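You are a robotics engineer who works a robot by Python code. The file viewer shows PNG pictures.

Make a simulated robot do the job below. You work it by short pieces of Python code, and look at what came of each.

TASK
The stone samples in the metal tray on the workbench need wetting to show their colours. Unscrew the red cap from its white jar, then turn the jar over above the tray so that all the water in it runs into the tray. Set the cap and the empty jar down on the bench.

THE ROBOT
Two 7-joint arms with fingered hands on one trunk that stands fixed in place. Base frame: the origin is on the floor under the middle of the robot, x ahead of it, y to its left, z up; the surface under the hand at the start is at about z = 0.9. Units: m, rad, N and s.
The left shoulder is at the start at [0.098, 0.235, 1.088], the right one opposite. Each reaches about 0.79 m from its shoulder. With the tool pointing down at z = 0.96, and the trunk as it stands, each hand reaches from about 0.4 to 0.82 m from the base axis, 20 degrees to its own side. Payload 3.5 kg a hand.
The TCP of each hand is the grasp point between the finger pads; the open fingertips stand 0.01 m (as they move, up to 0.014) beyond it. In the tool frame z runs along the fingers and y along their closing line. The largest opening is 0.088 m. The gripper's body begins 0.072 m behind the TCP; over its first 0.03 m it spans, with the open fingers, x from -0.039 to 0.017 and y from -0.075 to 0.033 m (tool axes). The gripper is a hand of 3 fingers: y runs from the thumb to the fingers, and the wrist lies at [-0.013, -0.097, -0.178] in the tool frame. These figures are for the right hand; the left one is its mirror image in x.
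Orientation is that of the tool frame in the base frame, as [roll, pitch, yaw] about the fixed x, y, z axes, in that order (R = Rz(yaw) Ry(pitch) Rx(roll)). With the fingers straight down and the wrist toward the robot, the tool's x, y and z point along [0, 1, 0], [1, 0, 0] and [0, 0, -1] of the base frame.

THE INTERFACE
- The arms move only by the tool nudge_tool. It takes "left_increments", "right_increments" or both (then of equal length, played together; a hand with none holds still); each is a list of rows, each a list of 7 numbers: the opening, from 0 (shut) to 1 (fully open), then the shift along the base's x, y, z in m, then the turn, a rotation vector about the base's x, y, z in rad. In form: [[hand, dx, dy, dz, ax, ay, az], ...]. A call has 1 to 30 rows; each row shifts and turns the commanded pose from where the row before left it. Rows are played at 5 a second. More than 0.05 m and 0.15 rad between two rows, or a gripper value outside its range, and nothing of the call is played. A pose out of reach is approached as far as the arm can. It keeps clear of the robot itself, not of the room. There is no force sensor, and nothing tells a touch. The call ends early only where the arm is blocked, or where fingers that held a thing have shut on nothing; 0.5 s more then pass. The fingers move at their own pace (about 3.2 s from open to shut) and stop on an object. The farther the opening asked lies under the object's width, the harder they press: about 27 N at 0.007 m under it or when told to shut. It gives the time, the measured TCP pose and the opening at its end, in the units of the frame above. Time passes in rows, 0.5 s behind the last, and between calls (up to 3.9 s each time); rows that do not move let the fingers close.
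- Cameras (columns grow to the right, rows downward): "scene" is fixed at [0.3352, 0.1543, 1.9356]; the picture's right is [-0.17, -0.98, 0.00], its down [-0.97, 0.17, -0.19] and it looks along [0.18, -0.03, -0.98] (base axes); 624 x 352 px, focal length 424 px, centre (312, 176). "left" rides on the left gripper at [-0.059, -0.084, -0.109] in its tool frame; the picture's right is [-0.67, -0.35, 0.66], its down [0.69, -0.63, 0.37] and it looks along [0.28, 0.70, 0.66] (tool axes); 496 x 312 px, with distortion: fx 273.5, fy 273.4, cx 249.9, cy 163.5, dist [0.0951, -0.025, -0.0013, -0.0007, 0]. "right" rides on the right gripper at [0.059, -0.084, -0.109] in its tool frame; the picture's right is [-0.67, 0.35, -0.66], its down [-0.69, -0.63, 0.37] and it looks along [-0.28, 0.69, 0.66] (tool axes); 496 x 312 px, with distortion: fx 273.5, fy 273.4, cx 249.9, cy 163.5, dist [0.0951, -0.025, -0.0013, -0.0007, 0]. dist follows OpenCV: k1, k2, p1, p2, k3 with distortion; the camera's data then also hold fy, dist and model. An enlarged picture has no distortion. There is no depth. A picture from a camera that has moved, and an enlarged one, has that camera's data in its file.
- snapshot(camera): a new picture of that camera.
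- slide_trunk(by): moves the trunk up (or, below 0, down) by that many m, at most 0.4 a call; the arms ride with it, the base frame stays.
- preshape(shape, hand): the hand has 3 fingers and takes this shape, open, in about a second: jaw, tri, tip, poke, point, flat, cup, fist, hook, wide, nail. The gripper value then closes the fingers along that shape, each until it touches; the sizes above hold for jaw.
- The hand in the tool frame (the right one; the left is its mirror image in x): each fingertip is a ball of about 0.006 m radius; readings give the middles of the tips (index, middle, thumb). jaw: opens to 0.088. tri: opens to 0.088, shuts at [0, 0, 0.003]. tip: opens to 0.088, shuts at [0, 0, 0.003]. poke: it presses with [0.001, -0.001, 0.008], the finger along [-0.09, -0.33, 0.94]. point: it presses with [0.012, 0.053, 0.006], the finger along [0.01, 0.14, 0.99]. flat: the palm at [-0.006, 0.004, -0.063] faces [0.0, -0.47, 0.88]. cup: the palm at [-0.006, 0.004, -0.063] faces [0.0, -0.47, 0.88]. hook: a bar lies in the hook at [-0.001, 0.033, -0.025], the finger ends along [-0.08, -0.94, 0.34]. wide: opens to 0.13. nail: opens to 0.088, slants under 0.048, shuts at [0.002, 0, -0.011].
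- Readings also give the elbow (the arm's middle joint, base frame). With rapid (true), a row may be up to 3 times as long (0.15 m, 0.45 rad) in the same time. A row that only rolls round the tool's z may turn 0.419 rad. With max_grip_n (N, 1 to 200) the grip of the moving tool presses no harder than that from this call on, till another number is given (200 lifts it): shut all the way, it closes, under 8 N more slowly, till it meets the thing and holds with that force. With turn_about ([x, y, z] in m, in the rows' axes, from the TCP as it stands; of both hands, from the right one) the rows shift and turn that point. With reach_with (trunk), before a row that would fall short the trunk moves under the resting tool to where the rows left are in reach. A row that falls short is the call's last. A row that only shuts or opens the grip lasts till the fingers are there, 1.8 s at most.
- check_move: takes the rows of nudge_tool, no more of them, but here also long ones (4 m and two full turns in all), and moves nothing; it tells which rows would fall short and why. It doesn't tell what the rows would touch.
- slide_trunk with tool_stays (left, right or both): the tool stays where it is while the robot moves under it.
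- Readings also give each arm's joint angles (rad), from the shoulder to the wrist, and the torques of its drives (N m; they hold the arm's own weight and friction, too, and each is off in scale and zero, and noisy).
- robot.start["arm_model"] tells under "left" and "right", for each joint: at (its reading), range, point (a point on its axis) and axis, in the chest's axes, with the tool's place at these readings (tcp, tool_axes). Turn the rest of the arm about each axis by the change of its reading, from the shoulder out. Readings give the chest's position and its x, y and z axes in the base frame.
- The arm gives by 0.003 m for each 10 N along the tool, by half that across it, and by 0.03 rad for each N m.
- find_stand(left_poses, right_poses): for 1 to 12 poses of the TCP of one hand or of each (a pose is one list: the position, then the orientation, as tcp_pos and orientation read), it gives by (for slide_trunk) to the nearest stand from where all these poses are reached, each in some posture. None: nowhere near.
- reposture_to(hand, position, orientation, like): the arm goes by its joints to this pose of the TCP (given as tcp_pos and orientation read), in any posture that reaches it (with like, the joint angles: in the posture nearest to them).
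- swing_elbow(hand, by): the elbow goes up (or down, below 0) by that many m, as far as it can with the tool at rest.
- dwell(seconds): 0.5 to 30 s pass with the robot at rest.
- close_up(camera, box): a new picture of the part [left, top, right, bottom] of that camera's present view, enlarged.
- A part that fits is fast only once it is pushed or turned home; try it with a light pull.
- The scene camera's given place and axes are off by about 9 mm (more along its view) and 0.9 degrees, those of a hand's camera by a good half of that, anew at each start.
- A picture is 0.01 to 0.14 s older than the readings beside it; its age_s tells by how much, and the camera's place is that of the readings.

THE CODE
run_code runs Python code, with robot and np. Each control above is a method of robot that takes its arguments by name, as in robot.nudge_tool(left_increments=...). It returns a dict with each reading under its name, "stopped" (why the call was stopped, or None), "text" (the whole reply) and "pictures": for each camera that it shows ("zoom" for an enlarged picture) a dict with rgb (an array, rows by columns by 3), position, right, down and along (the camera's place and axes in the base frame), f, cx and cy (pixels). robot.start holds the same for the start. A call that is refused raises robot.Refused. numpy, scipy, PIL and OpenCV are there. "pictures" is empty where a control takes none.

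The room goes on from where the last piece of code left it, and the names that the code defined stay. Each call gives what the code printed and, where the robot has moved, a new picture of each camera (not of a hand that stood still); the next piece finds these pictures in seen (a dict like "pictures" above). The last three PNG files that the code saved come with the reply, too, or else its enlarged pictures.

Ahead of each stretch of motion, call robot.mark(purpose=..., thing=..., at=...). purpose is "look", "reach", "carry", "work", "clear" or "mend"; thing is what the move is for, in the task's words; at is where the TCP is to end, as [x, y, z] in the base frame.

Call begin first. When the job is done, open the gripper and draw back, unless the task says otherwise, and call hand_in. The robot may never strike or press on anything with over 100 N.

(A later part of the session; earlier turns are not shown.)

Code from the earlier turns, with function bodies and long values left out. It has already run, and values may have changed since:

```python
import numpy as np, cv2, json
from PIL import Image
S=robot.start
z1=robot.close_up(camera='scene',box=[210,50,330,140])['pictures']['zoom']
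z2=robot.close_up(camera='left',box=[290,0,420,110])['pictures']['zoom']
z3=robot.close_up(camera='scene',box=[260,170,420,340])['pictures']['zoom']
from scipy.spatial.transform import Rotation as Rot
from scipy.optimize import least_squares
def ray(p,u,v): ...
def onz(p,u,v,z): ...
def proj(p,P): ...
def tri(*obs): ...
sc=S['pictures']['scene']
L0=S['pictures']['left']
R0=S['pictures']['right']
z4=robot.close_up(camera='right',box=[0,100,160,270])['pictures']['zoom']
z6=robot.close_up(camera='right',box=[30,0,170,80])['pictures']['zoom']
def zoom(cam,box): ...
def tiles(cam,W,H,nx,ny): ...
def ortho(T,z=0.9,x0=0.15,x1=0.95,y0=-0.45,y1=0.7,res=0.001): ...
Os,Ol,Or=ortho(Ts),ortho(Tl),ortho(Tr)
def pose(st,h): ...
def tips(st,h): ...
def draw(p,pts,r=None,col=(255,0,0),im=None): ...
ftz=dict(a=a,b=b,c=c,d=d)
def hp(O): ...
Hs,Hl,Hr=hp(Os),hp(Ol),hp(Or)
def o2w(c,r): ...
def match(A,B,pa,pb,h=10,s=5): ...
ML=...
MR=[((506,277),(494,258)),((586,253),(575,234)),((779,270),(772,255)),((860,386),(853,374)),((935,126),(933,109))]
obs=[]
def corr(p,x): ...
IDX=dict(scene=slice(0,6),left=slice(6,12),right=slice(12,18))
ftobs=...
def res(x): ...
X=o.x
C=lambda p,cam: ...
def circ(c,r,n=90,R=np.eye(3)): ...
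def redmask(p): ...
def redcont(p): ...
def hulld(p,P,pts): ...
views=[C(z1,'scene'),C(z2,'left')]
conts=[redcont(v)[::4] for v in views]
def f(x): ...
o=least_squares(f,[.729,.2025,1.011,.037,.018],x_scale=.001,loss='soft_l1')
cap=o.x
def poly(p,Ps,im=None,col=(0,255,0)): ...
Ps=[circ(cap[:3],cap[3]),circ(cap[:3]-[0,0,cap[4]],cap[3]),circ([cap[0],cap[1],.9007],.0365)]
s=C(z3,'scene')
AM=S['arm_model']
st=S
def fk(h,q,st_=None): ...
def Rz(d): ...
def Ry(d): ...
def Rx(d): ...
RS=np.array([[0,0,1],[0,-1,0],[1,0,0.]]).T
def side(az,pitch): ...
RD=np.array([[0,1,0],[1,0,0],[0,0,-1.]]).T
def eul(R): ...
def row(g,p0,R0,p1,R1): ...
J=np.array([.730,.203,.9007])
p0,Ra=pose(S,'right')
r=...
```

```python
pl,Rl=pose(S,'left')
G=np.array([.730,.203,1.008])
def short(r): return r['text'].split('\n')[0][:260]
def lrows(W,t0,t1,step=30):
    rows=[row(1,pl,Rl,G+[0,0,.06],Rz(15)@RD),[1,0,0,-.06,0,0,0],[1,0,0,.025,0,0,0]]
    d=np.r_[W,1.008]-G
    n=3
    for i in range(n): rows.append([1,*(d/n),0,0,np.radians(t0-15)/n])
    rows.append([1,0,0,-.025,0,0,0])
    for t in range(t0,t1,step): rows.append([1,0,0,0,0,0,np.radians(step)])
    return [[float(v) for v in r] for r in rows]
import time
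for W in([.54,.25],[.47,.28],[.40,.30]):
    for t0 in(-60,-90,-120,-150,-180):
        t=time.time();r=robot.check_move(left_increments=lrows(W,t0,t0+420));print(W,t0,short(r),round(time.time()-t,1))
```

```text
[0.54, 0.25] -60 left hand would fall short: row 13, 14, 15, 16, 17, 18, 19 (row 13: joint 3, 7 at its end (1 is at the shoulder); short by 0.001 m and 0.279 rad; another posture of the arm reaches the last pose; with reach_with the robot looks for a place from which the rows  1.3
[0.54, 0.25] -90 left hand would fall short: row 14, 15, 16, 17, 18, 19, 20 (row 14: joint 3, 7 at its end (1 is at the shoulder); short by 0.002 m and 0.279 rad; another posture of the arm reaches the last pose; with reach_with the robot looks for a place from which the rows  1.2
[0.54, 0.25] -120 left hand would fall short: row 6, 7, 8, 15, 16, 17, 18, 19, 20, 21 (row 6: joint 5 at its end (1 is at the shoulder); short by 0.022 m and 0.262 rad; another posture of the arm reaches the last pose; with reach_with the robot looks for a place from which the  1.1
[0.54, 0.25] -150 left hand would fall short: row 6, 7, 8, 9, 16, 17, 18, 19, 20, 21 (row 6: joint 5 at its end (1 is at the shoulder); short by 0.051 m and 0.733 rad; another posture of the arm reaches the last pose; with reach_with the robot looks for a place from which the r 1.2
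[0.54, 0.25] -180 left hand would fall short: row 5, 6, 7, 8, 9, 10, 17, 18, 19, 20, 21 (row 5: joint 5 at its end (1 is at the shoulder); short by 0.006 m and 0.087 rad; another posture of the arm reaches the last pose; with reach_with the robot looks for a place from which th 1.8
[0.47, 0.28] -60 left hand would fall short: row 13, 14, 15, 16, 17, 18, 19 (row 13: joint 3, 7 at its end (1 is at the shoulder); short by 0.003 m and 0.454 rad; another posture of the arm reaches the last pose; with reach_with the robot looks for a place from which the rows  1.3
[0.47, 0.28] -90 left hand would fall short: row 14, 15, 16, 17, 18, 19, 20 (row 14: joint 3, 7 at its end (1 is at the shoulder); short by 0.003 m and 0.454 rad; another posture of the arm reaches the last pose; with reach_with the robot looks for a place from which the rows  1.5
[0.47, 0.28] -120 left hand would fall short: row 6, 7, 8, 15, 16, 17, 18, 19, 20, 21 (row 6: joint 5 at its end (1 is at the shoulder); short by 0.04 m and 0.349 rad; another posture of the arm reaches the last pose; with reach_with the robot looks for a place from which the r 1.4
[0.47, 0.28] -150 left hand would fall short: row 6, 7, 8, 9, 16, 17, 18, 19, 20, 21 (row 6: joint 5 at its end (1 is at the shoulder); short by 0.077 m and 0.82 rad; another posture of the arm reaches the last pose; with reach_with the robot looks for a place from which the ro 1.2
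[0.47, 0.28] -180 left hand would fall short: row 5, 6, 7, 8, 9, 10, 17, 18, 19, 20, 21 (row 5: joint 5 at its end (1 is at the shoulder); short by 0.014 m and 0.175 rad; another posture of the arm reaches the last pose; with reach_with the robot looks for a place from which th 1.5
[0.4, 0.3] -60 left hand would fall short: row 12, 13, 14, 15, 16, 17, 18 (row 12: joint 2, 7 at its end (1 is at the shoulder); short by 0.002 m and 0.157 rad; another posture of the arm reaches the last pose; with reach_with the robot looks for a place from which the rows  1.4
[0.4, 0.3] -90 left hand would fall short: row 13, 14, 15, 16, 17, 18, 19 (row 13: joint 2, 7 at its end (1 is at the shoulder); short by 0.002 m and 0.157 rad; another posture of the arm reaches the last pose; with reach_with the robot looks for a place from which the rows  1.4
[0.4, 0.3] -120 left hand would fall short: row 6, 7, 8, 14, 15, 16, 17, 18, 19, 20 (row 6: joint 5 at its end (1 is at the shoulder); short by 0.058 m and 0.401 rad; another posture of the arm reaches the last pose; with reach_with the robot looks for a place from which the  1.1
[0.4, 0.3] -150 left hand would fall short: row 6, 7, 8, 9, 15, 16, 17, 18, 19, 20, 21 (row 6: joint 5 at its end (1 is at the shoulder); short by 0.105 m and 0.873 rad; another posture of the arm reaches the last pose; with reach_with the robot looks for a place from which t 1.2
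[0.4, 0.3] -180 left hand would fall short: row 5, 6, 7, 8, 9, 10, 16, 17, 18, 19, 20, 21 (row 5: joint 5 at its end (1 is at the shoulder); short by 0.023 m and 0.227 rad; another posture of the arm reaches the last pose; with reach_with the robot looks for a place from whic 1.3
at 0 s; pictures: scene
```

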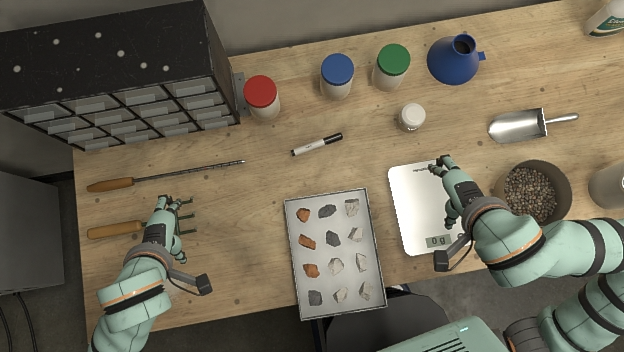

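```python
def ik(h,p,R,q0,it=60):
    q=np.array(q0,float);lim=np.array(AM[h]['range'])
    for k in range(it):
        pp,RR,pts,ax=fk(h,q);e=np.r_[p-pp,.2*cv2.Rodrigues(R@RR.T)[0].ravel()]
        if np.linalg.norm(e)<2e-4:break
        Jm=np.r_[np.cross(ax,pp-pts).T,.2*ax.T];w=np.ones(7)
        for _ in range(3):
            Jw=Jm*w;dq=w*(Jw.T@np.linalg.solve(Jw@Jw.T+1e-4*np.eye(6),e))
            bad=((q+dq>lim[:,1]-.02)&(dq>0))|((q+dq<lim[:,0]+.02)&(dq<0))
            if not bad.any():break
            w[bad]=0
        q=np.clip(q+dq*min(1,.2/abs(dq).max()),lim[:,0]+.02,lim[:,1]-.02)
    return q,np.linalg.norm(e),pts
def track(h,way,q0=None,n=10,show=True):
    q=np.array(st[h+'_joint angles'] if q0 is None else q0);p,R=fk(h,q)[:2]
    for name,p1,R1 in way:
        rv=Rot.from_matrix(R1@R.T).as_rotvec();emax=0
        for s in np.linspace(0,1,n+1)[1:]:
            q,e,pts=ik(h,p+(p1-p)*s,Rot.from_rotvec(rv*s).as_matrix()@R,q);emax=max(e,emax)
        if show:print(name,q.round(2),round(emax,4),'elbow',pts[3].round(2),'wrist',pts[5].round(2))
        p,R=np.array(p1),R1
    return q
W=np.array([.52,.27,1.008])
track('left',[('pre',G+[0,0,.06],Rz(15)@RD),('g',G,Rz(15)@RD),('w',W,Rz(-95)@RD)]+[(t,W,Rz(t)@RD) for t in(-60,-30,0,30,60,80,95)])
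Wr=np.array([.52,.27,.952])
for az in(70,85,100):
    print('az',az);Rg=side(az,22)
    for sgn in(-1,1):
        a=Rz(az-37)@[1,0,0]
        way=[('pre',Wr-.09*Rg[:,2],Rg),('g',Wr,Rg),('t',np.array([.38,.1,1.04]),Rg)]+[(t,np.array([.36,.1,1.06]),Rot.from_rotvec(sgn*a*np.radians(t)).as_matrix()@Rg) for t in(45,90,135,180)]
        track('right',way)
```

```text
pre [ 1.74  0.64 -0.68  0.86  1.36 -1.88  1.27] 0.0002 elbow [0.39 0.29 1.12] wrist [0.63 0.19 1.25]
g [ 1.61  0.66 -0.7   0.98  1.31 -1.8   1.31] 0.0 elbow [0.39 0.31 1.09] wrist [0.63 0.19 1.19]
w [ 1.2   1.1  -0.36  1.46  2.72 -2.24 -0.16] 0.0001 elbow [0.3  0.45 1.05] wrist [0.54 0.37 1.19]
-60 [ 1.02  1.19 -0.23  1.74  2.28 -1.85  0.23] 0.0 elbow [0.27 0.48 1.04] wrist [0.48 0.36 1.19]
-30 [ 1.    1.3  -0.28  1.95  1.96 -1.7   0.78] 0.0 elbow [0.25 0.5  1.06] wrist [0.44 0.33 1.19]
0 [ 1.16  1.36 -0.5   2.08  1.79 -1.85  1.5 ] 0.0 elbow [0.25 0.49 1.09] wrist [0.42 0.28 1.19]
30 [ 1.45  1.33 -0.84  2.08  1.92 -2.23  2.3 ] 0.0 elbow [0.28 0.47 1.12] wrist [0.43 0.23 1.19]
60 [ 1.89  1.27 -1.38  1.96  2.22 -2.4   2.97] 0.0 elbow [0.31 0.43 1.19] wrist [0.46 0.19 1.19]
80 [ 2.46  1.07 -2.18  1.81  2.35 -1.94  2.98] 0.0 elbow [0.3  0.36 1.29] wrist [0.49 0.18 1.19]
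95 [ 2.6   0.86 -2.49  1.68  2.58 -1.78  2.98] 0.0 elbow [0.3  0.3  1.32] wrist [0.52 0.17 1.19]
az 70
pre [ 1.35  0.24 -1.07  1.88  0.51 -1.62  2.98] 0.0001 elbow [ 0.37 -0.21  0.96] wrist [0.34 0.07 1.04]
g [ 1.45  0.03 -1.15  1.46  0.36 -1.38  2.98] 0.0002 elbow [ 0.36 -0.14  0.98] wrist [0.37 0.14 1.01]
t [ 1.08  0.13 -0.86  2.45  0.77 -2.34  2.98] 0.0 elbow [ 0.32 -0.21  0.89] wrist [ 0.23 -0.03  1.09]
45 [ 1.15 -0.1  -0.93  2.4   0.79 -2.84  2.49] 0.0 elbow [ 0.31 -0.13  0.9 ] wrist [0.19 0.01 1.12]
90 [ 1.31 -0.03 -1.13  2.33  0.64 -2.84  1.95] 0.0002 elbow [ 0.34 -0.14  0.94] wrist [0.17 0.04 1.08]
135 [ 1.57  0.11 -1.39  2.31  0.68 -2.84  1.57] 0.0 elbow [ 0.38 -0.15  1.01] wrist [0.17 0.04 1.04]
180 [ 1.96  0.22 -1.72  2.35  0.83 -2.77  1.29] 0.0 elbow [ 0.39 -0.15  1.13] wrist [0.18 0.02 1.01]
pre [ 1.35  0.24 -1.07  1.88  0.51 -1.62  2.98] 0.0001 elbow [ 0.37 -0.21  0.96] wrist [0.34 0.07 1.04]
g [ 1.45  0.03 -1.15  1.46  0.36 -1.38  2.98] 0.0002 elbow [ 0.36 -0.14  0.98] wrist [0.37 0.14 1.01]
t [ 1.08  0.13 -0.86  2.45  0.77 -2.34  2.98] 0.0 elbow [ 0.32 -0.21  0.89] wrist [ 0.23 -0.03  1.09]
45 [ 0.45 -0.37 -0.72  2.49  0.43 -1.88  2.66] 0.0048 elbow [ 0.14 -0.11  0.81] wrist [ 0.23 -0.05  1.08]
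90 [ 0.13 -0.38 -0.78  2.48  0.42 -1.38  2.96] 0.0049 elbow [ 0.07 -0.11  0.8 ] wrist [ 0.23 -0.05  1.04]
135 [-0.23 -0.38 -0.9   2.36  0.59 -0.71  2.96] 0.0251 elbow [-0.02 -0.11  0.82] wrist [ 0.21 -0.03  0.97]
180 [-0.39 -0.38 -1.06  2.23  0.93 -0.21  2.96] 0.0435 elbow [-0.06 -0.1   0.84] wrist [0.18 0.02 0.95]
az 85
pre [ 1.61  0.5  -1.31  1.83  0.51 -1.03  2.96] 0.0002 elbow [ 0.4  -0.26  1.05] wrist [0.4  0.03 1.04]
g [ 1.63  0.21 -1.35  1.49  0.42 -0.95  2.96] 0.0002 elbow [ 0.39 -0.18  1.03] wrist [0.41 0.11 1.01]
t [ 1.34  0.57 -0.96  2.48  0.84 -1.71  2.98] 0.0 elbow [ 0.37 -0.31  0.99] wrist [ 0.27 -0.06  1.09]
45 [ 1.15  0.09 -0.83  2.49  0.75 -2.34  2.15] 0.0002 elbow [ 0.33 -0.19  0.91] wrist [ 0.21 -0.03  1.12]
90 [ 1.45  0.24 -1.15  2.48  0.64 -2.42  1.88] 0.0 elbow [ 0.38 -0.2   0.99] wrist [ 0.19 -0.01  1.08]
135 [ 1.8   0.34 -1.53  2.46  0.54 -2.43  1.6 ] 0.0 elbow [ 0.4  -0.2   1.09] wrist [ 0.19 -0.01  1.04]
180 [ 2.19  0.33 -1.93  2.45  0.46 -2.37  1.32] 0.0 elbow [ 0.38 -0.16  1.2 ] wrist [ 0.21 -0.03  1.01]
pre [ 1.61  0.5  -1.31  1.83  0.51 -1.03  2.96] 0.0002 elbow [ 0.4  -0.26  1.05] wrist [0.4  0.03 1.04]
g [ 1.63  0.21 -1.35  1.49  0.42 -0.95  2.96] 0.0002 elbow [ 0.39 -0.18  1.03] wrist [0.41 0.11 1.01]
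t [ 1.34  0.57 -0.96  2.48  0.84 -1.71  2.98] 0.0 elbow [ 0.37 -0.31  0.99] wrist [ 0.27 -0.06  1.09]
45 [ 0.81  0.14 -0.59  2.49  0.91 -1.7   2.98] 0.0011 elbow [ 0.27 -0.23  0.84] wrist [ 0.27 -0.08  1.08]
90 [ 0.33 -0.28 -0.53  2.46  0.93 -1.53  2.98] 0.0 elbow [ 0.12 -0.14  0.8 ] wrist [ 0.27 -0.08  1.04]
135 [-0.07 -0.37 -0.69  2.36  1.   -1.01  2.98] 0.026 elbow [ 0.02 -0.11  0.81] wrist [ 0.25 -0.05  0.97]
180 [-0.32 -0.37 -0.92  2.25  1.23 -0.48  2.98] 0.0541 elbow [-0.04 -0.11  0.83] wrist [ 0.2  -0.    0.94]
az 100
pre [ 1.51  0.51 -1.16  1.63  0.79 -0.57  2.23] 0.0001 elbow [ 0.39 -0.27  1.03] wrist [0.47 0.   1.04]
g [ 1.48  0.22 -1.15  1.39  0.64 -0.59  2.26] 0.0002 elbow [ 0.38 -0.19  1.  ] wrist [0.45 0.09 1.01]
t [ 1.35  0.75 -0.95  2.4   0.86 -1.15  2.62] 0.0 elbow [ 0.36 -0.36  1.02] wrist [ 0.31 -0.08  1.09]
45 [ 0.89 -0.06 -0.58  2.49  0.79 -1.97  1.5 ] 0.0002 elbow [ 0.27 -0.17  0.85] wrist [ 0.25 -0.06  1.12]
90 [ 0.45 -0.38 -0.75  2.49  0.29 -1.53  0.14] 0.0038 elbow [ 0.14 -0.1   0.82] wrist [ 0.22 -0.04  1.08]
135 [ 0.3  -0.24 -0.81  2.49  0.31 -1.06 -0.85] 0.0037 elbow [ 0.11 -0.14  0.79] wrist [ 0.22 -0.05  1.04]
180 [ 0.59  0.21 -0.83  2.45  0.26 -0.72 -1.25] 0.0 elbow [ 0.21 -0.26  0.8 ] wrist [ 0.25 -0.06  1.01]
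pre [ 1.51  0.51 -1.16  1.63  0.79 -0.57  2.23] 0.0001 elbow [ 0.39 -0.27  1.03] wrist [0.47 0.   1.04]
g [ 1.48  0.22 -1.15  1.39  0.64 -0.59  2.26] 0.0002 elbow [ 0.38 -0.19  1.  ] wrist [0.45 0.09 1.01]
t [ 1.35  0.75 -0.95  2.4   0.86 -1.15  2.62] 0.0 elbow [ 0.36 -0.36  1.02] wrist [ 0.31 -0.08  1.09]
45 [ 1.14  0.69 -0.79  2.4   1.02 -0.97  2.98] 0.0002 elbow [ 0.34 -0.36  0.96] wrist [ 0.32 -0.1   1.08]
90 [ 0.52 -0.1  -0.38  2.35  1.35 -1.51  2.98] 0.0002 elbow [ 0.19 -0.19  0.8 ] wrist [ 0.32 -0.1   1.04]
135 [ 0.15 -0.26 -0.5   2.26  1.42 -1.13  2.98] 0.0375 elbow [ 0.08 -0.15  0.79] wrist [ 0.3  -0.07  0.96]
180 [-0.22 -0.38 -0.78  2.19  1.53 -0.72  2.98] 0.074 elbow [-0.02 -0.11  0.82] wrist [ 0.23 -0.01  0.92]
at 0 s; pictures: none, as the robot has not moved
```

```python
rng=np.random.default_rng(0)
def sols(h,p,R,n=60):
    lim=np.array(AM[h]['range']);out=[]
    for k in range(n):
        q0=np.r_[rng.uniform(.5,2.8),rng.uniform(.1,1.2),rng.uniform(-2.2,-.3),1.6,rng.uniform(-2.8,2.8),rng.uniform(-2.5,2.5),rng.uniform(-2.9,2.9)]
        q,e,pts=ik(h,p,R,q0,it=50)
        if e<5e-4: out.append((pts[3],q))
    return out
for az,pit in((80,22),(95,22),(110,22),(125,22)):
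    o=sols('right',Wr,side(az,pit));print('az',az,pit)
    for br in(-1,1):
        last=-1
        for e,q in sorted(o,key=lambda t:t[0][2]):
            if np.sign(q[5])==br and e[2]>last+.04: print('  ',e.round(2),q.round(2));last=e[2]
```

```text
code9:13: RuntimeWarning: divide by zero encountered in scalar divide
  q=np.clip(q+dq*min(1,.2/abs(dq).max()),lim[:,0]+.02,lim[:,1]-.02)
az 80 22
   [ 0.26 -0.09  0.87] [ 0.95 -0.32 -0.56  1.46  0.15 -1.09  1.95]
   [ 0.33 -0.14  0.92] [ 1.21 -0.04 -0.87  1.48  0.29 -1.13  2.43]
   [ 0.37 -0.17  0.98] [ 1.45  0.12 -1.15  1.49  0.38 -1.12  2.81]
   [ 0.39 -0.15  1.09] [ 1.85  0.2  -1.59  1.49  0.47 -1.05 -2.93]
   [ 0.37 -0.12  1.17] [ 2.14  0.15 -1.9   1.49  0.49 -0.96 -2.55]
   [ 0.33 -0.08  1.21] [ 2.36  0.03 -2.16  1.48  0.48 -0.88 -2.19]
   [ 0.3  -0.13  0.89] [ 1.1  -0.15 -0.74  1.47  2.77  1.12 -1.52]
az 95 22
   [ 0.29 -0.12  0.88] [ 1.03 -0.22 -0.51  1.41  0.58 -0.99  1.59]
   [ 0.35 -0.17  0.93] [ 1.26  0.07 -0.87  1.43  0.59 -0.83  2.06]
   [ 0.38 -0.19  0.99] [ 1.45  0.19 -1.12  1.43  0.53 -0.73  2.4 ]
   [ 0.39 -0.19  1.04] [ 1.62  0.26 -1.34  1.44  0.44 -0.65  2.74]
   [ 0.39 -0.17  1.11] [ 1.91  0.27 -1.7   1.44  0.22 -0.59 -2.94]
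   [ 0.38 -0.14  1.16] [ 2.1   0.22 -1.94  1.43  0.05 -0.59 -2.48]
   [ 0.35 -0.1   1.2 ] [ 2.32  0.09 -2.23  1.43 -0.1  -0.66 -1.93]
   [ 0.37 -0.12  1.18] [ 2.19  0.18 -2.06  1.43  2.81  0.61  0.57]
az 110 22
   [ 0.34 -0.15  0.92] [ 1.22 -0.02 -0.64  1.26  1.14 -0.81  1.28]
   [ 0.37 -0.18  0.97] [ 1.39  0.15 -0.95  1.27  1.19 -0.56  1.47]
   [ 0.39 -0.19  1.03] [ 1.59  0.26 -1.26  1.27  1.12 -0.31  1.74]
   [ 0.4  -0.19  1.07] [ 1.76  0.29 -1.52  1.28  0.62 -0.14  2.41]
   [ 0.39 -0.16  1.13] [ 1.97  0.27 -1.82  1.27 -0.85 -0.2  -2.07]
   [ 0.37 -0.13  1.17] [ 2.17  0.17 -2.14  1.27 -0.95 -0.45 -1.51]
   [ 0.37 -0.18  0.97] [ 1.38  0.15 -0.95  1.27 -2.24  0.57 -1.97]
   [ 0.39 -0.19  1.02] [ 1.55  0.24 -1.22  1.27 -2.18  0.35 -1.63]
   [ 0.4  -0.19  1.07] [ 1.73  0.29 -1.48  1.28 -2.47  0.16 -0.97]
   [ 0.39 -0.17  1.11] [ 1.89  0.28 -1.71  1.28  2.53  0.14  0.56]
az 125 22
   [ 0.32 -0.1   0.94] [ 1.27 -0.21 -0.25  0.96  1.47 -1.17  0.74]
   [ 0.37 -0.15  0.98] [ 1.43  0.06 -0.82  0.97  1.93 -0.77  0.69]
   [ 0.39 -0.17  1.03] [ 1.62  0.18 -1.24  0.98  2.49 -0.52  0.4 ]
   [ 0.39 -0.16  1.09] [ 1.85  0.21 -1.69  0.98 -2.76 -0.43 -0.26]
   [ 0.38 -0.13  1.14] [ 2.05  0.14 -2.09  0.98 -1.93 -0.6  -0.63]
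   [ 0.35 -0.13  0.95] [ 1.33 -0.07 -0.54  0.97 -1.98  0.97 -2.92]
   [ 0.38 -0.16  1.  ] [ 1.5   0.12 -0.98  0.97 -1.37  0.66 -2.87]
   [ 0.39 -0.16  1.07] [ 1.77  0.21 -1.53  0.98 -0.23  0.43  2.91]
   [ 0.38 -0.13  1.13] [ 2.04  0.14 -2.07  0.98  0.88  0.59  2.21]
at 0 s; pictures: none, as the robot has not moved
```

```python
zp=zoom('scene',[470,130,624,250])
Image.fromarray(zp['rgb']).save('a.png')
t=time.time()
def byfor(wx,wz):
    p=np.array([wx,.235,wz])+RD@np.array([-.013,.097,.178])*0
    R=Ry(-60)@RD
    p=np.array([wx,.235,wz])-R@np.array([.013,-.097,-.178])
    return robot.find_stand(left_poses=[[float(v) for v in list(p)+eul(R)]])['by']
for wx in(.45,.55,.6,.63,.65):
    print(wx,[(round(wz,2),byfor(wx,wz)) for wz in np.arange(1.2,1.86,.05)],round(time.time()-t))
```

```text
0.45 [(np.float64(1.2), 0.0), (np.float64(1.25), 0.0), (np.float64(1.3), 0.0), (np.float64(1.35), 0.0), (np.float64(1.4), 0.0), (np.float64(1.45), 0.1), (np.float64(1.5), 0.2), (np.float64(1.55), 0.2), (np.float64(1.6), 0.2), (np.float64(1.65), 0.2), (np.float64(1.7), None), (np.float64(1.75), None), (np.float64(1.8), None), (np.float64(1.85), None)] 1
0.55 [(np.float64(1.2), 0.0), (np.float64(1.25), 0.0), (np.float64(1.3), 0.0), (np.float64(1.35), 0.1), (np.float64(1.4), 0.2), (np.float64(1.45), 0.2), (np.float64(1.5), 0.2), (np.float64(1.55), None), (np.float64(1.6), None), (np.float64(1.65), None), (np.float64(1.7), None), (np.float64(1.75), None), (np.float64(1.8), None), (np.float64(1.85), None)] 1
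0.6 [(np.float64(1.2), 0.0), (np.float64(1.25), 0.0), (np.float64(1.3), 0.0), (np.float64(1.35), None), (np.float64(1.4), None), (np.float64(1.45), None), (np.float64(1.5), None), (np.float64(1.55), None), (np.float64(1.6), None), (np.float64(1.65), None), (np.float64(1.7), None), (np.float64(1.75), None), (np.float64(1.8), None), (np.float64(1.85), None)] 2
0.63 [(np.float64(1.2), -0.1), (np.float64(1.25), 0.0), (np.float64(1.3), None), (np.float64(1.35), None), (np.float64(1.4), None), (np.float64(1.45), None), (np.float64(1.5), None), (np.float64(1.55), None), (np.float64(1.6), None), (np.float64(1.65), None), (np.float64(1.7), None), (np.float64(1.75), None), (np.float64(1.8), None), (np.float64(1.85), None)] 3
0.65 [(np.float64(1.2), -0.1), (np.float64(1.25), None), (np.float64(1.3), None), (np.float64(1.35), None), (np.float64(1.4), None), (np.float64(1.45), None), (np.float64(1.5), None), (np.float64(1.55), None), (np.float64(1.6), None), (np.float64(1.65), None), (np.float64(1.7), None), (np.float64(1.75), None), (np.float64(1.8), None), (np.float64(1.85), None)] 3
at 0 s; pictures: scene, a.png
```

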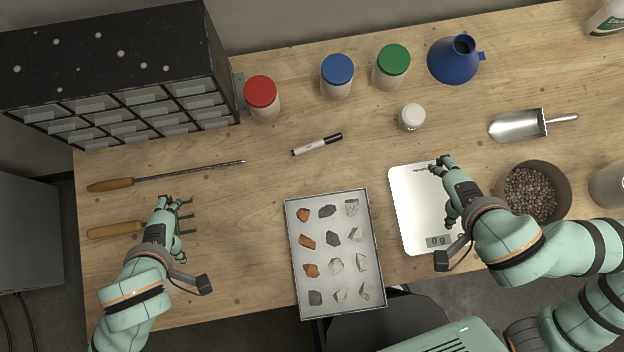

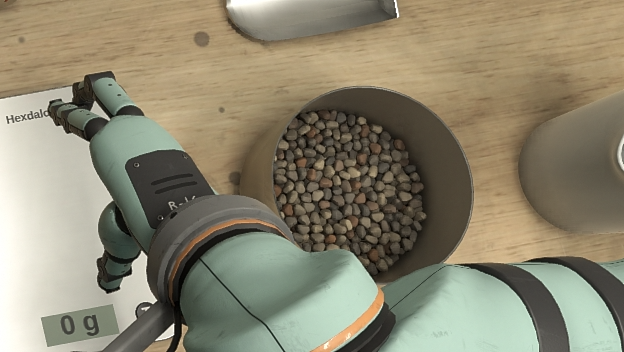

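```python
cmd={h:pose(S,h) for h in('left','right')};grip=dict(left=1.,right=1.)
def bez(P,s):
    P=[np.array(p,float) for p in P]
    while len(P)>1:P=[a+(b-a)*s for a,b in zip(P,P[1:])]
    return P[0]
def ease(t,a=.25):
    t=np.clip(t,0,1);v=1/(1-a)
    return v*t*t/(2*a) if t<a else (1-v*(1-t)**2/(2*a) if t>1-a else v*(t-a/2))
def path(h,ctrl,R1=None,n=15,start=None):
    p0,R0_=start or cmd[h];R1=R0_ if R1 is None else R1;rv=Rot.from_matrix(R1@R0_.T).as_rotvec()
    return [(bez([p0]+list(ctrl),ease(k/n)),Rot.from_rotvec(rv*ease(k/n)).as_matrix()@R0_) for k in range(1,n+1)]
def mkrows(h,ps,g=None):
    g=grip[h] if g is None else g;gs=np.broadcast_to(g,len(ps));p,R=cmd[h];rows=[]
    for (p1,R1),gg in zip(ps,gs):rows.append(row(gg,p,R,p1,R1));p,R=p1,R1
    return rows
def report(r,hs=('left','right')):
    print('stopped',r['stopped'],'t',r['clock'],'chest',r['chest position'])
    for h in hs:
        p,R=pose(r,h);print(h,p,r[h+'_orientation'],'w',r[h+'_width'],'err',(p-cmd[h][0]).round(4),Rot.from_matrix(R@cmd[h][1].T).as_rotvec().round(3),'\n  q',r[h+'_joint angles'],'elbow',r[h+'_elbow'],'\n  tau',r[h+'_joint torques'],'\n  tips',r[h+'_fingertips'])
def go(left=None,right=None,gl=None,gr=None,check=False,**kw):
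    global st
    a={}
    if left is not None:a['left_increments']=mkrows('left',left,gl)
    if right is not None:a['right_increments']=mkrows('right',right,gr)
    if check:
        print(robot.check_move(**a)['text'].split('\n')[0],{k:(np.linalg.norm(np.array(v)[:,1:4],axis=1).max().round(3),np.linalg.norm(np.array(v)[:,4:],axis=1).max().round(3)) for k,v in a.items()});return
    r=robot.nudge_tool(**a,**kw);st=r;hs=[]
    for h,ps in(('left',left),('right',right)):
        if ps is not None: cmd[h]=(np.array(ps[-1][0]),ps[-1][1]);grip[h]=a[h+'_increments'][-1][0];hs.append(h)
    report(r,hs)
    if r['stopped']:print(r['text'])
    return r
ps=path('left',[[.52,.22,1.17],[.70,.195,1.12],[.730,.203,1.05]],Rz(15)@RD,n=16)
print(np.array([p for p,_ in ps]).round(3))
go(left=ps,check=True);track('left',[('',)+ps[-1]])
robot.mark(purpose='reach',thing='red cap',at=[.730,.203,1.008])
r=go(left=ps)
```

```text
[[0.426 0.365 1.196]
 [0.436 0.352 1.194]
 [0.452 0.331 1.189]
 [0.477 0.305 1.182]
 [0.508 0.279 1.172]
 [0.539 0.258 1.162]
 [0.571 0.241 1.151]
 [0.602 0.227 1.14 ]
 [0.631 0.217 1.127]
 [0.659 0.209 1.113]
 [0.683 0.205 1.099]
 [0.704 0.202 1.083]
 [0.718 0.202 1.069]
 [0.725 0.202 1.059]
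 [0.729 0.203 1.052]
 [0.73  0.203 1.05 ]]
every row is in reach {'left_increments': (np.float64(0.041), np.float64(0.022))}
 [ 1.7   0.65 -0.68  0.9   1.34 -1.86  1.28] 0.0001 elbow [0.39 0.3  1.11] wrist [0.63 0.19 1.23]
stopped None t 4.3 chest [0.0406, -0.0005, 1.0839]
left [0.7298 0.2017 1.0516] [-3.136, -0.002, 1.827] w 0.0877 err [-0.0002 -0.0013  0.0016] [ 0.001  0.006 -0.006] 
  q [1.702, 0.674, -0.7, 0.956, 1.389, -1.895, 1.323] elbow [0.3925, 0.306, 1.1187] 
  tau [15.14, 5.56, 3.9, 1.38, -0.1, 0.08, 0.0] 
  tips [[-0.005, 0.0492, 0.0021], [0.0088, 0.0498, 0.0026], [0.0004, -0.0495, 0.0014]]
at 4 s; pictures: scene, left
```

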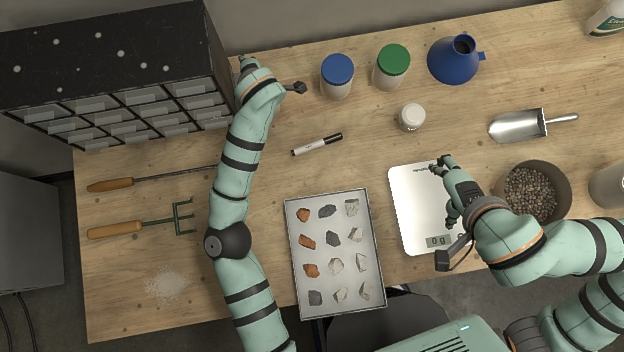

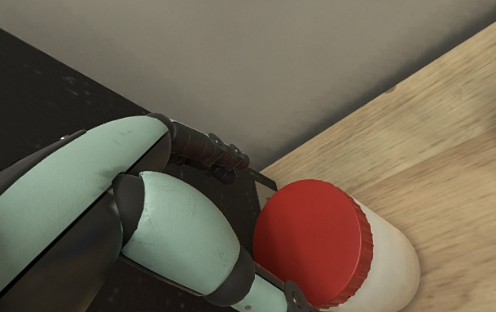

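```python
z7=zoom('left',[230,160,440,312]);st1=st
def arcpts(p,keep):
    c=redcont(p);return c[[keep(*q) for q in c]]
v7=C(z7,'left')
Ps=[circ(cap[:3],cap[3]),circ(cap[:3]-[0,0,cap[4]],cap[3]),circ([cap[0],cap[1],.9007],.0365)]
Image.fromarray(cv2.resize(poly(v7,Ps),None,fx=2,fy=2)).save('a.png')
z8=zoom('scene',[200,40,330,150]);Image.fromarray(z8['rgb']).save('b.png')
```

```text
at 4 s; pictures: a.png, b.png
```

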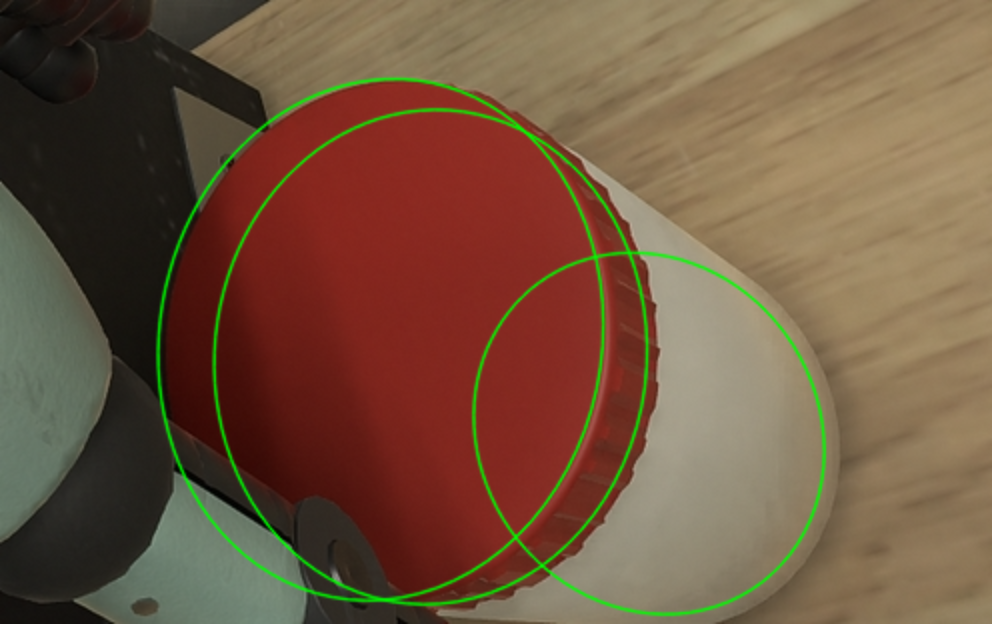

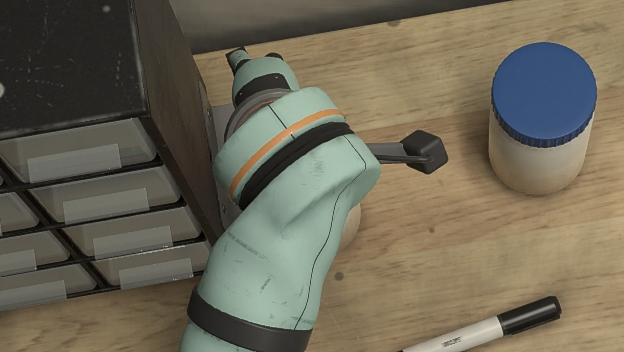

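```python
c7=arcpts(v7,lambda u,v:(v<170 or u>235) and v<305 and u>90)[::3]
def fitcap(views,conts,ws,x0,fix=None):
    def f(x):
        x=np.r_[x,fix] if fix is not None else x
        P=np.r_[circ(x[:3],x[3]-.0008),circ(x[:3]-[0,0,.002],x[3]),circ(x[:3]-[0,0,x[4]],x[3])]
        return np.concatenate([w*(hulld(v,P,c)+.5) for v,c,w in zip(views,conts,ws)])
    o=least_squares(f,x0,x_scale=.001,loss='soft_l1');return o.x.round(4),np.std(o.fun).round(2)
print(fitcap([v7],[c7],[1],cap[:3],cap[3:]))
print(fitcap([v7,views[1]],[c7,conts[1]],[1,1],cap))
print(fitcap([v7]+views,[c7]+conts,[1,1,1],cap))
```

```text
(array([0.7293, 0.2017, 1.0142]), np.float64(0.84))
(array([0.7297, 0.2023, 1.0132, 0.038 , 0.0153]), np.float64(1.32))
(array([0.7299, 0.2026, 1.0128, 0.0382, 0.0149]), np.float64(1.49))
at 4 s; pictures: none, as the robot has not moved
```

```python
G=np.array([.7299,.2018,1.0068])
robot.mark(purpose='reach',thing='red cap',at=list(map(float,G)))
ps=path('left',[G],n=5);ps+=[ps[-1]]*2
r=go(left=ps,gl=[1]*6+[0])
```

```text
stopped None t 7.1 chest [0.0408, -0.0004, 1.0839]
left [0.7278 0.202  1.0079] [-3.135, -0.002, 1.827] w 0.0682 err [-0.0021  0.0002  0.0011] [ 0.     0.007 -0.006] 
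  q [1.607, 0.682, -0.712, 1.035, 1.344, -1.838, 1.347] elbow [0.3898, 0.3156, 1.0881] 
  tau [15.41, 6.22, 4.58, 2.0, -0.21, 0.14, 0.07] 
  tips [[-0.0046, 0.0424, 0.0027], [0.0109, 0.042, 0.0021], [-0.0005, -0.0399, 0.0026]]
at 7 s; pictures: scene, left
```

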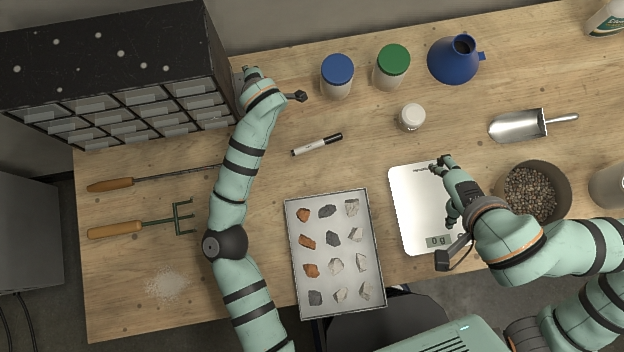

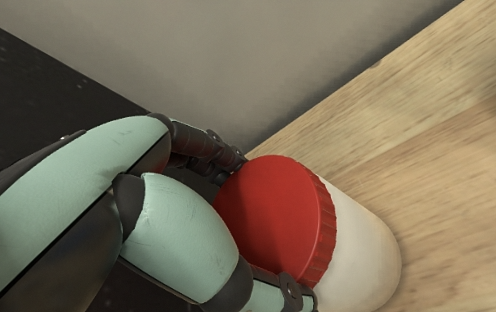

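```python
z9=zoom('left',[190,130,420,312]);v9=C(z9,'left');st2=st
c9=redcont(v9)
c9=arcpts(v9,lambda u,v:(u>135 and v<235))[::3]
x,e=fitcap([v9],[c9],[1],cap[:3],[.038,.0153]);print(x,e)
p,R=pose(st,'left');capT=(x-p)@R;print('cap top in tool',capT.round(4))
im=poly(v9,[circ(x,.038),circ(x-[0,0,.0153],.038)]);im=draw(v9,tips(st,'left'),.006,(255,255,0),im)
Image.fromarray(cv2.resize(im,None,fx=2,fy=2)).save('a.png')
def trackps(h,ps,q0=None,every=2):
    q=np.array(st[h+'_joint angles'] if q0 is None else q0)
    for i,(p,R) in enumerate(ps):
        q,e,pts=ik(h,p,R,q)
        if i%every==0 or i==len(ps)-1:print(i,p.round(3),q.round(2),round(e,4),'elbow',pts[3].round(2),'wrist',pts[5].round(2))
    return q
W=np.array([.53,.25,1.0068]);Wr=np.array([.53,.25,.955])
for az in(90,100):
    Rg=side(az,23)
    psr=path('right',[[.47,.02,1.22],Wr-.22*Rg[:,2]+[0,0,.04],Wr-.11*Rg[:,2]],Rg,n=24)
    go(right=psr,check=True)
    q=trackps('right',psr+path('right',[Wr+.01*Rg[:,2]],n=6,start=psr[-1]))
```

```text
[0.7306 0.2048 1.013 ] 15.24
cap top in tool [ 0.002   0.0034 -0.0051]
every row is in reach {'right_increments': (np.float64(0.021), np.float64(0.065))}
0 [ 0.4   -0.077  1.238] [ 2.65  1.11 -1.39  1.86  2.56 -2.04  2.02] 0.0001 elbow [ 0.25 -0.36  1.33] wrist [ 0.3  -0.09  1.42]
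2 [ 0.408 -0.066  1.235] [ 2.62  1.09 -1.37  1.85  2.52 -1.99  2.02] 0.0 elbow [ 0.26 -0.36  1.33] wrist [ 0.31 -0.09  1.41]
4 [ 0.423 -0.047  1.227] [ 2.55  1.07 -1.34  1.84  2.43 -1.89  2.03] 0.0002 elbow [ 0.27 -0.35  1.32] wrist [ 0.33 -0.08  1.4 ]
6 [ 0.444 -0.022  1.21 ] [ 2.45  1.04 -1.3   1.85  2.28 -1.74  2.04] 0.0 elbow [ 0.29 -0.35  1.3 ] wrist [ 0.35 -0.08  1.38]
8 [0.465 0.002 1.186] [ 2.33  1.03 -1.27  1.88  2.12 -1.57  2.07] 0.0 elbow [ 0.31 -0.35  1.28] wrist [ 0.37 -0.08  1.35]
10 [0.483 0.023 1.158] [ 2.22  1.   -1.25  1.91  1.92 -1.41  2.12] 0.0 elbow [ 0.33 -0.35  1.26] wrist [ 0.39 -0.08  1.31]
12 [0.499 0.045 1.126] [ 2.09  0.97 -1.25  1.95  1.7  -1.25  2.2 ] 0.0 elbow [ 0.35 -0.35  1.23] wrist [ 0.4  -0.07  1.26]
14 [0.512 0.067 1.093] [ 1.96  0.93 -1.25  1.97  1.46 -1.11  2.3 ] 0.0 elbow [ 0.36 -0.35  1.19] wrist [ 0.41 -0.07  1.21]
16 [0.522 0.091 1.06 ] [ 1.82  0.85 -1.24  1.96  1.19 -1.    2.42] 0.0 elbow [ 0.38 -0.34  1.15] wrist [ 0.42 -0.06  1.16]
18 [0.528 0.116 1.029] [ 1.68  0.76 -1.21  1.93  0.92 -0.93  2.53] 0.0 elbow [ 0.39 -0.33  1.1 ] wrist [ 0.43 -0.04  1.11]
20 [0.53  0.136 1.009] [ 1.57  0.67 -1.19  1.89  0.75 -0.89  2.59] 0.0 elbow [ 0.39 -0.31  1.06] wrist [ 0.43 -0.03  1.07]
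22 [0.53  0.147 0.999] [ 1.52  0.62 -1.17  1.86  0.66 -0.87  2.62] 0.0001 elbow [ 0.39 -0.3   1.04] wrist [ 0.43 -0.02  1.06]
24 [0.53  0.157 0.995] [ 1.51  0.59 -1.17  1.83  0.63 -0.87  2.62] 0.0001 elbow [ 0.39 -0.3   1.04] wrist [ 0.43 -0.01  1.05]
26 [0.53  0.204 0.975] [ 1.51  0.43 -1.19  1.69  0.56 -0.87  2.64] 0.0 elbow [ 0.39 -0.25  1.02] wrist [0.43 0.04 1.03]
28 [0.53  0.251 0.955] [ 1.52  0.26 -1.21  1.51  0.49 -0.84  2.64] 0.0 elbow [ 0.39 -0.2   1.01] wrist [0.43 0.08 1.01]
29 [0.53  0.259 0.951] [ 1.52  0.23 -1.21  1.48  0.48 -0.83  2.64] 0.0002 elbow [ 0.39 -0.19  1.01] wrist [0.43 0.09 1.01]
every row is in reach {'right_increments': (np.float64(0.022), np.float64(0.066))}
0 [ 0.4   -0.077  1.238] [ 2.65  1.11 -1.39  1.86  2.56 -2.04  2.02] 0.0001 elbow [ 0.25 -0.36  1.33] wrist [ 0.3  -0.09  1.42]
2 [ 0.408 -0.066  1.235] [ 2.61  1.09 -1.37  1.84  2.52 -1.99  2.02] 0.0 elbow [ 0.26 -0.36  1.33] wrist [ 0.31 -0.09  1.41]
4 [ 0.424 -0.047  1.227] [ 2.54  1.07 -1.33  1.83  2.43 -1.89  2.  ] 0.0002 elbow [ 0.27 -0.35  1.32] wrist [ 0.33 -0.08  1.4 ]
6 [ 0.448 -0.021  1.21 ] [ 2.42  1.04 -1.28  1.82  2.29 -1.73  1.98] 0.0 elbow [ 0.3  -0.35  1.3 ] wrist [ 0.36 -0.08  1.38]
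8 [0.473 0.002 1.186] [ 2.29  1.01 -1.24  1.82  2.14 -1.56  1.97] 0.0 elbow [ 0.32 -0.35  1.27] wrist [ 0.38 -0.08  1.35]
10 [0.496 0.025 1.158] [ 2.16  0.99 -1.21  1.83  1.97 -1.38  1.96] 0.0 elbow [ 0.34 -0.35  1.24] wrist [ 0.41 -0.08  1.31]
12 [0.516 0.046 1.126] [ 2.02  0.95 -1.19  1.83  1.79 -1.2   1.96] 0.0 elbow [ 0.36 -0.35  1.21] wrist [ 0.43 -0.08  1.26]
14 [0.533 0.069 1.093] [ 1.89  0.9  -1.18  1.82  1.59 -1.02  1.97] 0.0 elbow [ 0.37 -0.35  1.17] wrist [ 0.45 -0.08  1.21]
16 [0.544 0.093 1.06 ] [ 1.75  0.82 -1.17  1.8   1.39 -0.86  2.  ] 0.0 elbow [ 0.38 -0.34  1.13] wrist [ 0.47 -0.07  1.16]
18 [0.549 0.118 1.029] [ 1.62  0.73 -1.14  1.75  1.18 -0.72  2.04] 0.0 elbow [ 0.39 -0.33  1.08] wrist [ 0.48 -0.05  1.11]
20 [0.549 0.138 1.009] [ 1.53  0.65 -1.12  1.71  1.04 -0.63  2.06] 0.0 elbow [ 0.39 -0.31  1.05] wrist [ 0.48 -0.04  1.07]
22 [0.548 0.149 0.999] [ 1.48  0.61 -1.1   1.69  0.97 -0.6   2.07] 0.0001 elbow [ 0.39 -0.3   1.03] wrist [ 0.48 -0.03  1.06]
24 [0.546 0.158 0.995] [ 1.47  0.58 -1.09  1.67  0.94 -0.6   2.08] 0.0001 elbow [ 0.39 -0.3   1.03] wrist [ 0.48 -0.02  1.05]
26 [0.538 0.205 0.975] [ 1.45  0.42 -1.09  1.57  0.83 -0.63  2.12] 0.0 elbow [ 0.39 -0.25  1.  ] wrist [0.47 0.02 1.03]
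28 [0.53  0.251 0.955] [ 1.45  0.26 -1.09  1.43  0.73 -0.63  2.14] 0.0 elbow [ 0.38 -0.21  0.99] wrist [0.46 0.07 1.01]
29 [0.528 0.259 0.951] [ 1.44  0.23 -1.09  1.41  0.71 -0.62  2.14] 0.0002 elbow [ 0.38 -0.2   0.99] wrist [0.46 0.08 1.01]
at 7 s; pictures: scene, a.png
```

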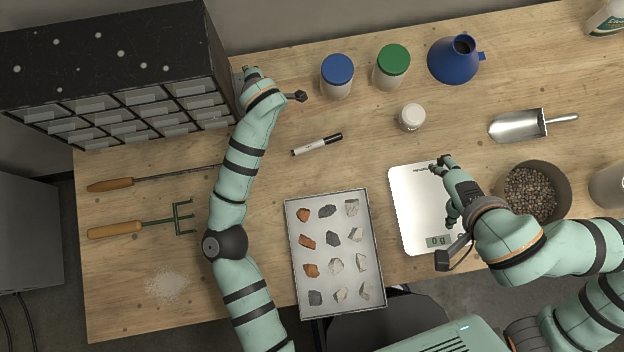

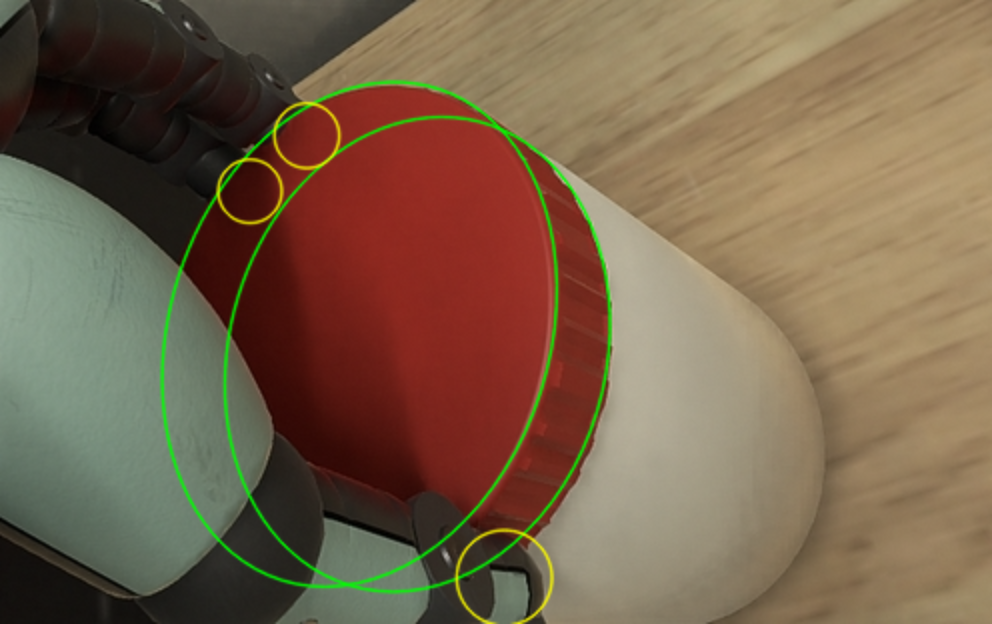

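```python
def RV(a,d): return Rot.from_rotvec(np.array(a)*np.radians(d)).as_matrix()
def pourpose(Rg,off,phi,th,lip,H=.108,r=.034):
    # off: TCP relative to jar base centre when upright (base axes)
    a=Rz(phi)@[1,0,0];d=Rz(phi+90)@[1,0,0];Q=RV(a,-th)
    return np.array(lip)+Q@(off-(d*r+[0,0,H])),Q@Rg
st_real=st
for up,dx,pit in((.12,-.03,8),(.18,-.05,5)):
    st=dict(st_real);st['chest position']=list(np.array(st_real['chest position'])+[dx,0,up]);st['chest axes']=Ry(pit).T
    print('UP',up)
    track('left',[('w',W,Rz(-95)@RD)]+[(t,W,Rz(t)@RD) for t in(-30,30,60,95,110)])
    az=90;Rg=side(az,23)
    psr=path('right',[[.47,.02,1.22],Wr-.22*Rg[:,2]+[0,0,.04],Wr-.11*Rg[:,2]],Rg,n=24)
    psr+=path('right',[Wr+.01*Rg[:,2]],n=6,start=psr[-1])
    q=trackps('right',psr,every=11)
    off=psr[-1][0]-[.53,.25,.9]
    for phi in(55,75):
        pp=path('right',[psr[-1][0]+[0,0,.07],pourpose(Rg,off,phi,0,[.38,.11,1.08])[0]],n=8,start=psr[-1])
        pp+=[pourpose(Rg,off,phi,th,[.38,.11,np.interp(th,[0,70,180],[1.08,1.01,1.02])]) for th in range(10,171,10)]
        print('phi',phi);trackps('right',pp,q,every=4)
st=st_real
```

```text
UP 0.12
w [ 1.    0.89 -0.43  1.32  2.38 -2.03 -0.48] 0.0001 elbow [0.28 0.42 1.11] wrist [0.55 0.35 1.18]
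-30 [ 0.78  1.05 -0.41  1.86  1.58 -1.5   0.63] 0.0 elbow [0.23 0.47 1.1 ] wrist [0.45 0.31 1.18]
30 [ 1.    0.98 -0.7   1.96  1.46 -2.2   2.19] 0.0 elbow [0.27 0.44 1.12] wrist [0.44 0.21 1.18]
60 [ 1.37  1.   -1.16  1.81  1.85 -2.4   2.96] 0.0001 elbow [0.31 0.41 1.19] wrist [0.47 0.17 1.18]
95 [ 2.21  0.65 -2.46  1.51  2.44 -1.54  2.98] 0.0001 elbow [0.33 0.26 1.37] wrist [0.53 0.15 1.18]
110 [ 2.19  0.58 -2.54  1.33  2.73 -1.62  2.98] 0.0142 elbow [0.34 0.25 1.36] wrist [0.56 0.16 1.19]
0 [ 0.4   -0.077  1.238] [ 2.32  1.11 -1.43  2.14  2.19 -1.77  2.1 ] 0.0 elbow [ 0.26 -0.37  1.41] wrist [ 0.3  -0.09  1.42]
11 [0.491 0.034 1.142] [ 1.81  0.9  -1.33  1.99  1.42 -1.18  2.23] 0.0 elbow [ 0.34 -0.36  1.29] wrist [ 0.39 -0.07  1.28]
22 [0.53  0.147 0.999] [ 1.16  0.45 -1.16  1.6   0.38 -0.6   2.42] 0.0001 elbow [ 0.33 -0.29  1.07] wrist [ 0.43 -0.02  1.06]
29 [0.53  0.259 0.951] [ 1.17  0.03 -1.14  1.1   0.16 -0.47  2.41] 0.0 elbow [ 0.31 -0.17  1.05] wrist [0.43 0.09 1.01]
phi 55
0 [0.53  0.259 0.957] [ 1.18  0.04 -1.15  1.12  0.18 -0.49  2.41] 0.0001 elbow [ 0.32 -0.17  1.05] wrist [0.43 0.09 1.01]
4 [0.476 0.188 1.014] [ 1.1   0.33 -1.11  1.72  0.35 -0.85  2.47] 0.0 elbow [ 0.32 -0.26  1.05] wrist [0.38 0.02 1.07]
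8 [0.416 0.094 1.019] [ 0.95  0.61 -1.12  2.17  0.3  -1.05  2.46] 0.0 elbow [ 0.29 -0.35  1.04] wrist [ 0.31 -0.07  1.08]
12 [0.435 0.081 1.015] [ 1.06  0.63 -1.29  2.17  0.01 -1.23  2.18] 0.0 elbow [ 0.31 -0.35  1.06] wrist [ 0.3  -0.06  1.07]
16 [0.431 0.084 1.041] [ 1.2   0.58 -1.48  2.19 -0.19 -1.46  1.85] 0.0 elbow [ 0.33 -0.32  1.09] wrist [ 0.27 -0.04  1.06]
20 [0.405 0.102 1.074] [ 1.4   0.49 -1.69  2.19 -0.3  -1.65  1.45] 0.0 elbow [ 0.36 -0.28  1.13] wrist [ 0.25 -0.03  1.05]
24 [0.369 0.127 1.08 ] [ 1.6   0.35 -1.93  2.13 -0.36 -1.77  1.04] 0.0 elbow [ 0.37 -0.23  1.17] wrist [ 0.24 -0.02  1.03]
phi 75
0 [0.53  0.259 0.957] [ 1.18  0.04 -1.15  1.12  0.18 -0.49  2.41] 0.0001 elbow [ 0.32 -0.17  1.05] wrist [0.43 0.09 1.01]
4 [0.478 0.193 1.014] [ 1.11  0.32 -1.11  1.7   0.35 -0.84  2.47] 0.0 elbow [ 0.32 -0.26  1.05] wrist [0.38 0.02 1.07]
8 [0.422 0.108 1.019] [ 0.92  0.57 -1.11  2.11  0.2  -0.97  2.46] 0.0 elbow [ 0.29 -0.34  1.03] wrist [ 0.32 -0.06  1.07]
12 [0.444 0.102 1.018] [ 0.87  0.56 -1.19  2.   -0.55 -0.79  2.31] 0.0 elbow [ 0.27 -0.34  1.01] wrist [ 0.32 -0.06  1.02]
16 [0.437 0.104 1.043] [ 0.91  0.58 -1.27  1.92 -1.24 -0.77  2.32] 0.0 elbow [ 0.28 -0.34  1.02] wrist [ 0.33 -0.06  0.99]
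20 [0.405 0.113 1.076] [ 1.08  0.62 -1.42  1.91 -1.63 -0.84  2.15] 0.0 elbow [ 0.31 -0.34  1.06] wrist [ 0.34 -0.07  1.  ]
24 [0.362 0.124 1.081] [ 1.26  0.66 -1.57  1.92 -1.91 -0.79  1.8 ] 0.0 elbow [ 0.34 -0.34  1.11] wrist [ 0.35 -0.07  1.02]
UP 0.18
w [ 0.94  0.78 -0.47  1.14  2.25 -1.95 -0.68] 0.0002 elbow [0.27 0.4  1.15] wrist [0.55 0.35 1.18]
-30 [ 0.68  0.93 -0.46  1.72  1.44 -1.38  0.49] 0.0 elbow [0.21 0.45 1.13] wrist [0.45 0.31 1.18]
30 [ 0.77  0.75 -0.57  1.82  1.13 -2.12  1.95] 0.0 elbow [0.24 0.4  1.11] wrist [0.44 0.21 1.18]
60 [ 0.81  0.52 -0.48  1.65  1.36 -2.79  2.72] 0.0 elbow [0.26 0.34 1.09] wrist [0.47 0.17 1.18]
95 [ 0.9  -0.12  0.25  1.34  0.31 -2.81  2.59] 0.0415 elbow [0.26 0.17 1.07] wrist [0.53 0.15 1.18]
110 [ 1.03 -0.19  0.48  1.18  0.16 -2.84  2.81] 0.0002 elbow [0.28 0.15 1.1 ] wrist [0.55 0.15 1.18]
0 [ 0.4   -0.077  1.238] [ 2.13  1.06 -1.48  2.19  1.97 -1.67  2.13] 0.0 elbow [ 0.26 -0.37  1.45] wrist [ 0.3  -0.09  1.42]
11 [0.491 0.034 1.142] [ 1.62  0.83 -1.37  1.93  1.23 -1.1   2.21] 0.0 elbow [ 0.33 -0.35  1.31] wrist [ 0.39 -0.07  1.28]
22 [0.53  0.147 0.999] [ 1.01  0.34 -1.14  1.36  0.27 -0.4   2.27] 0.0 elbow [ 0.29 -0.27  1.1 ] wrist [ 0.43 -0.02  1.06]
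29 [0.53  0.259 0.951] [ 1.05 -0.15 -1.03  0.7  -0.   -0.15  2.21] 0.0 elbow [ 0.26 -0.13  1.09] wrist [0.43 0.09 1.01]
phi 55
0 [0.53  0.259 0.957] [ 1.06 -0.13 -1.04  0.74  0.02 -0.18  2.22] 0.0 elbow [ 0.27 -0.13  1.09] wrist [0.43 0.09 1.01]
4 [0.476 0.188 1.014] [ 0.92  0.24 -1.08  1.51  0.23 -0.63  2.3 ] 0.0001 elbow [ 0.27 -0.25  1.07] wrist [0.38 0.02 1.07]
8 [0.416 0.094 1.019] [ 0.73  0.53 -1.08  1.98  0.15 -0.82  2.27] 0.0 elbow [ 0.23 -0.34  1.06] wrist [ 0.31 -0.07  1.08]
12 [0.435 0.081 1.015] [ 0.79  0.54 -1.21  1.98 -0.22 -0.96  2.04] 0.0 elbow [ 0.25 -0.34  1.07] wrist [ 0.3  -0.06  1.07]
16 [0.431 0.084 1.041] [ 0.9   0.51 -1.38  1.99 -0.49 -1.16  1.74] 0.0 elbow [ 0.27 -0.33  1.08] wrist [ 0.27 -0.04  1.06]
20 [0.405 0.102 1.074] [ 1.06  0.46 -1.59  1.99 -0.65 -1.34  1.34] 0.0 elbow [ 0.3  -0.3   1.11] wrist [ 0.25 -0.03  1.05]
24 [0.369 0.127 1.08 ] [ 1.23  0.37 -1.82  1.93 -0.74 -1.43  0.91] 0.0 elbow [ 0.32 -0.26  1.14] wrist [ 0.24 -0.02  1.03]
phi 75
0 [0.53  0.259 0.957] [ 1.06 -0.13 -1.04  0.74  0.02 -0.18  2.22] 0.0 elbow [ 0.27 -0.13  1.09] wrist [0.43 0.09 1.01]
4 [0.478 0.193 1.014] [ 0.93  0.22 -1.08  1.49  0.23 -0.62  2.3 ] 0.0 elbow [ 0.28 -0.24  1.07] wrist [0.38 0.02 1.07]
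8 [0.422 0.108 1.019] [ 0.71  0.47 -1.07  1.92  0.06 -0.73  2.27] 0.0 elbow [ 0.23 -0.33  1.05] wrist [ 0.32 -0.06  1.07]
12 [0.444 0.102 1.018] [ 0.53  0.37 -0.96  1.77 -0.87 -0.39  2.15] 0.0 elbow [ 0.18 -0.31  1.01] wrist [ 0.32 -0.06  1.02]
16 [0.437 0.104 1.043] [ 0.6   0.4  -1.05  1.67 -1.96 -0.53  2.72] 0.0 elbow [ 0.2  -0.32  1.02] wrist [ 0.33 -0.06  0.99]
20 [0.405 0.113 1.076] [ 0.75  0.47 -1.19  1.66 -2.27 -0.74  2.56] 0.0 elbow [ 0.24 -0.33  1.05] wrist [ 0.34 -0.07  1.  ]
24 [0.362 0.124 1.081] [ 0.88  0.53 -1.31  1.69 -2.58 -0.76  2.26] 0.0 elbow [ 0.26 -0.33  1.08] wrist [ 0.35 -0.07  1.02]
at 7 s; pictures: none, as the robot has not moved
```

```python
zp=zoom('scene',[480,150,580,235]);v=C(zp,'scene');ims=[]
im=zp['rgb'];Image.fromarray(cv2.resize(np.clip(im*1.5,0,255).astype(np.uint8),None,fx=2,fy=2,interpolation=cv2.INTER_CUBIC)).save('a.png')
```

```text
at 7 s; pictures: a.png
```

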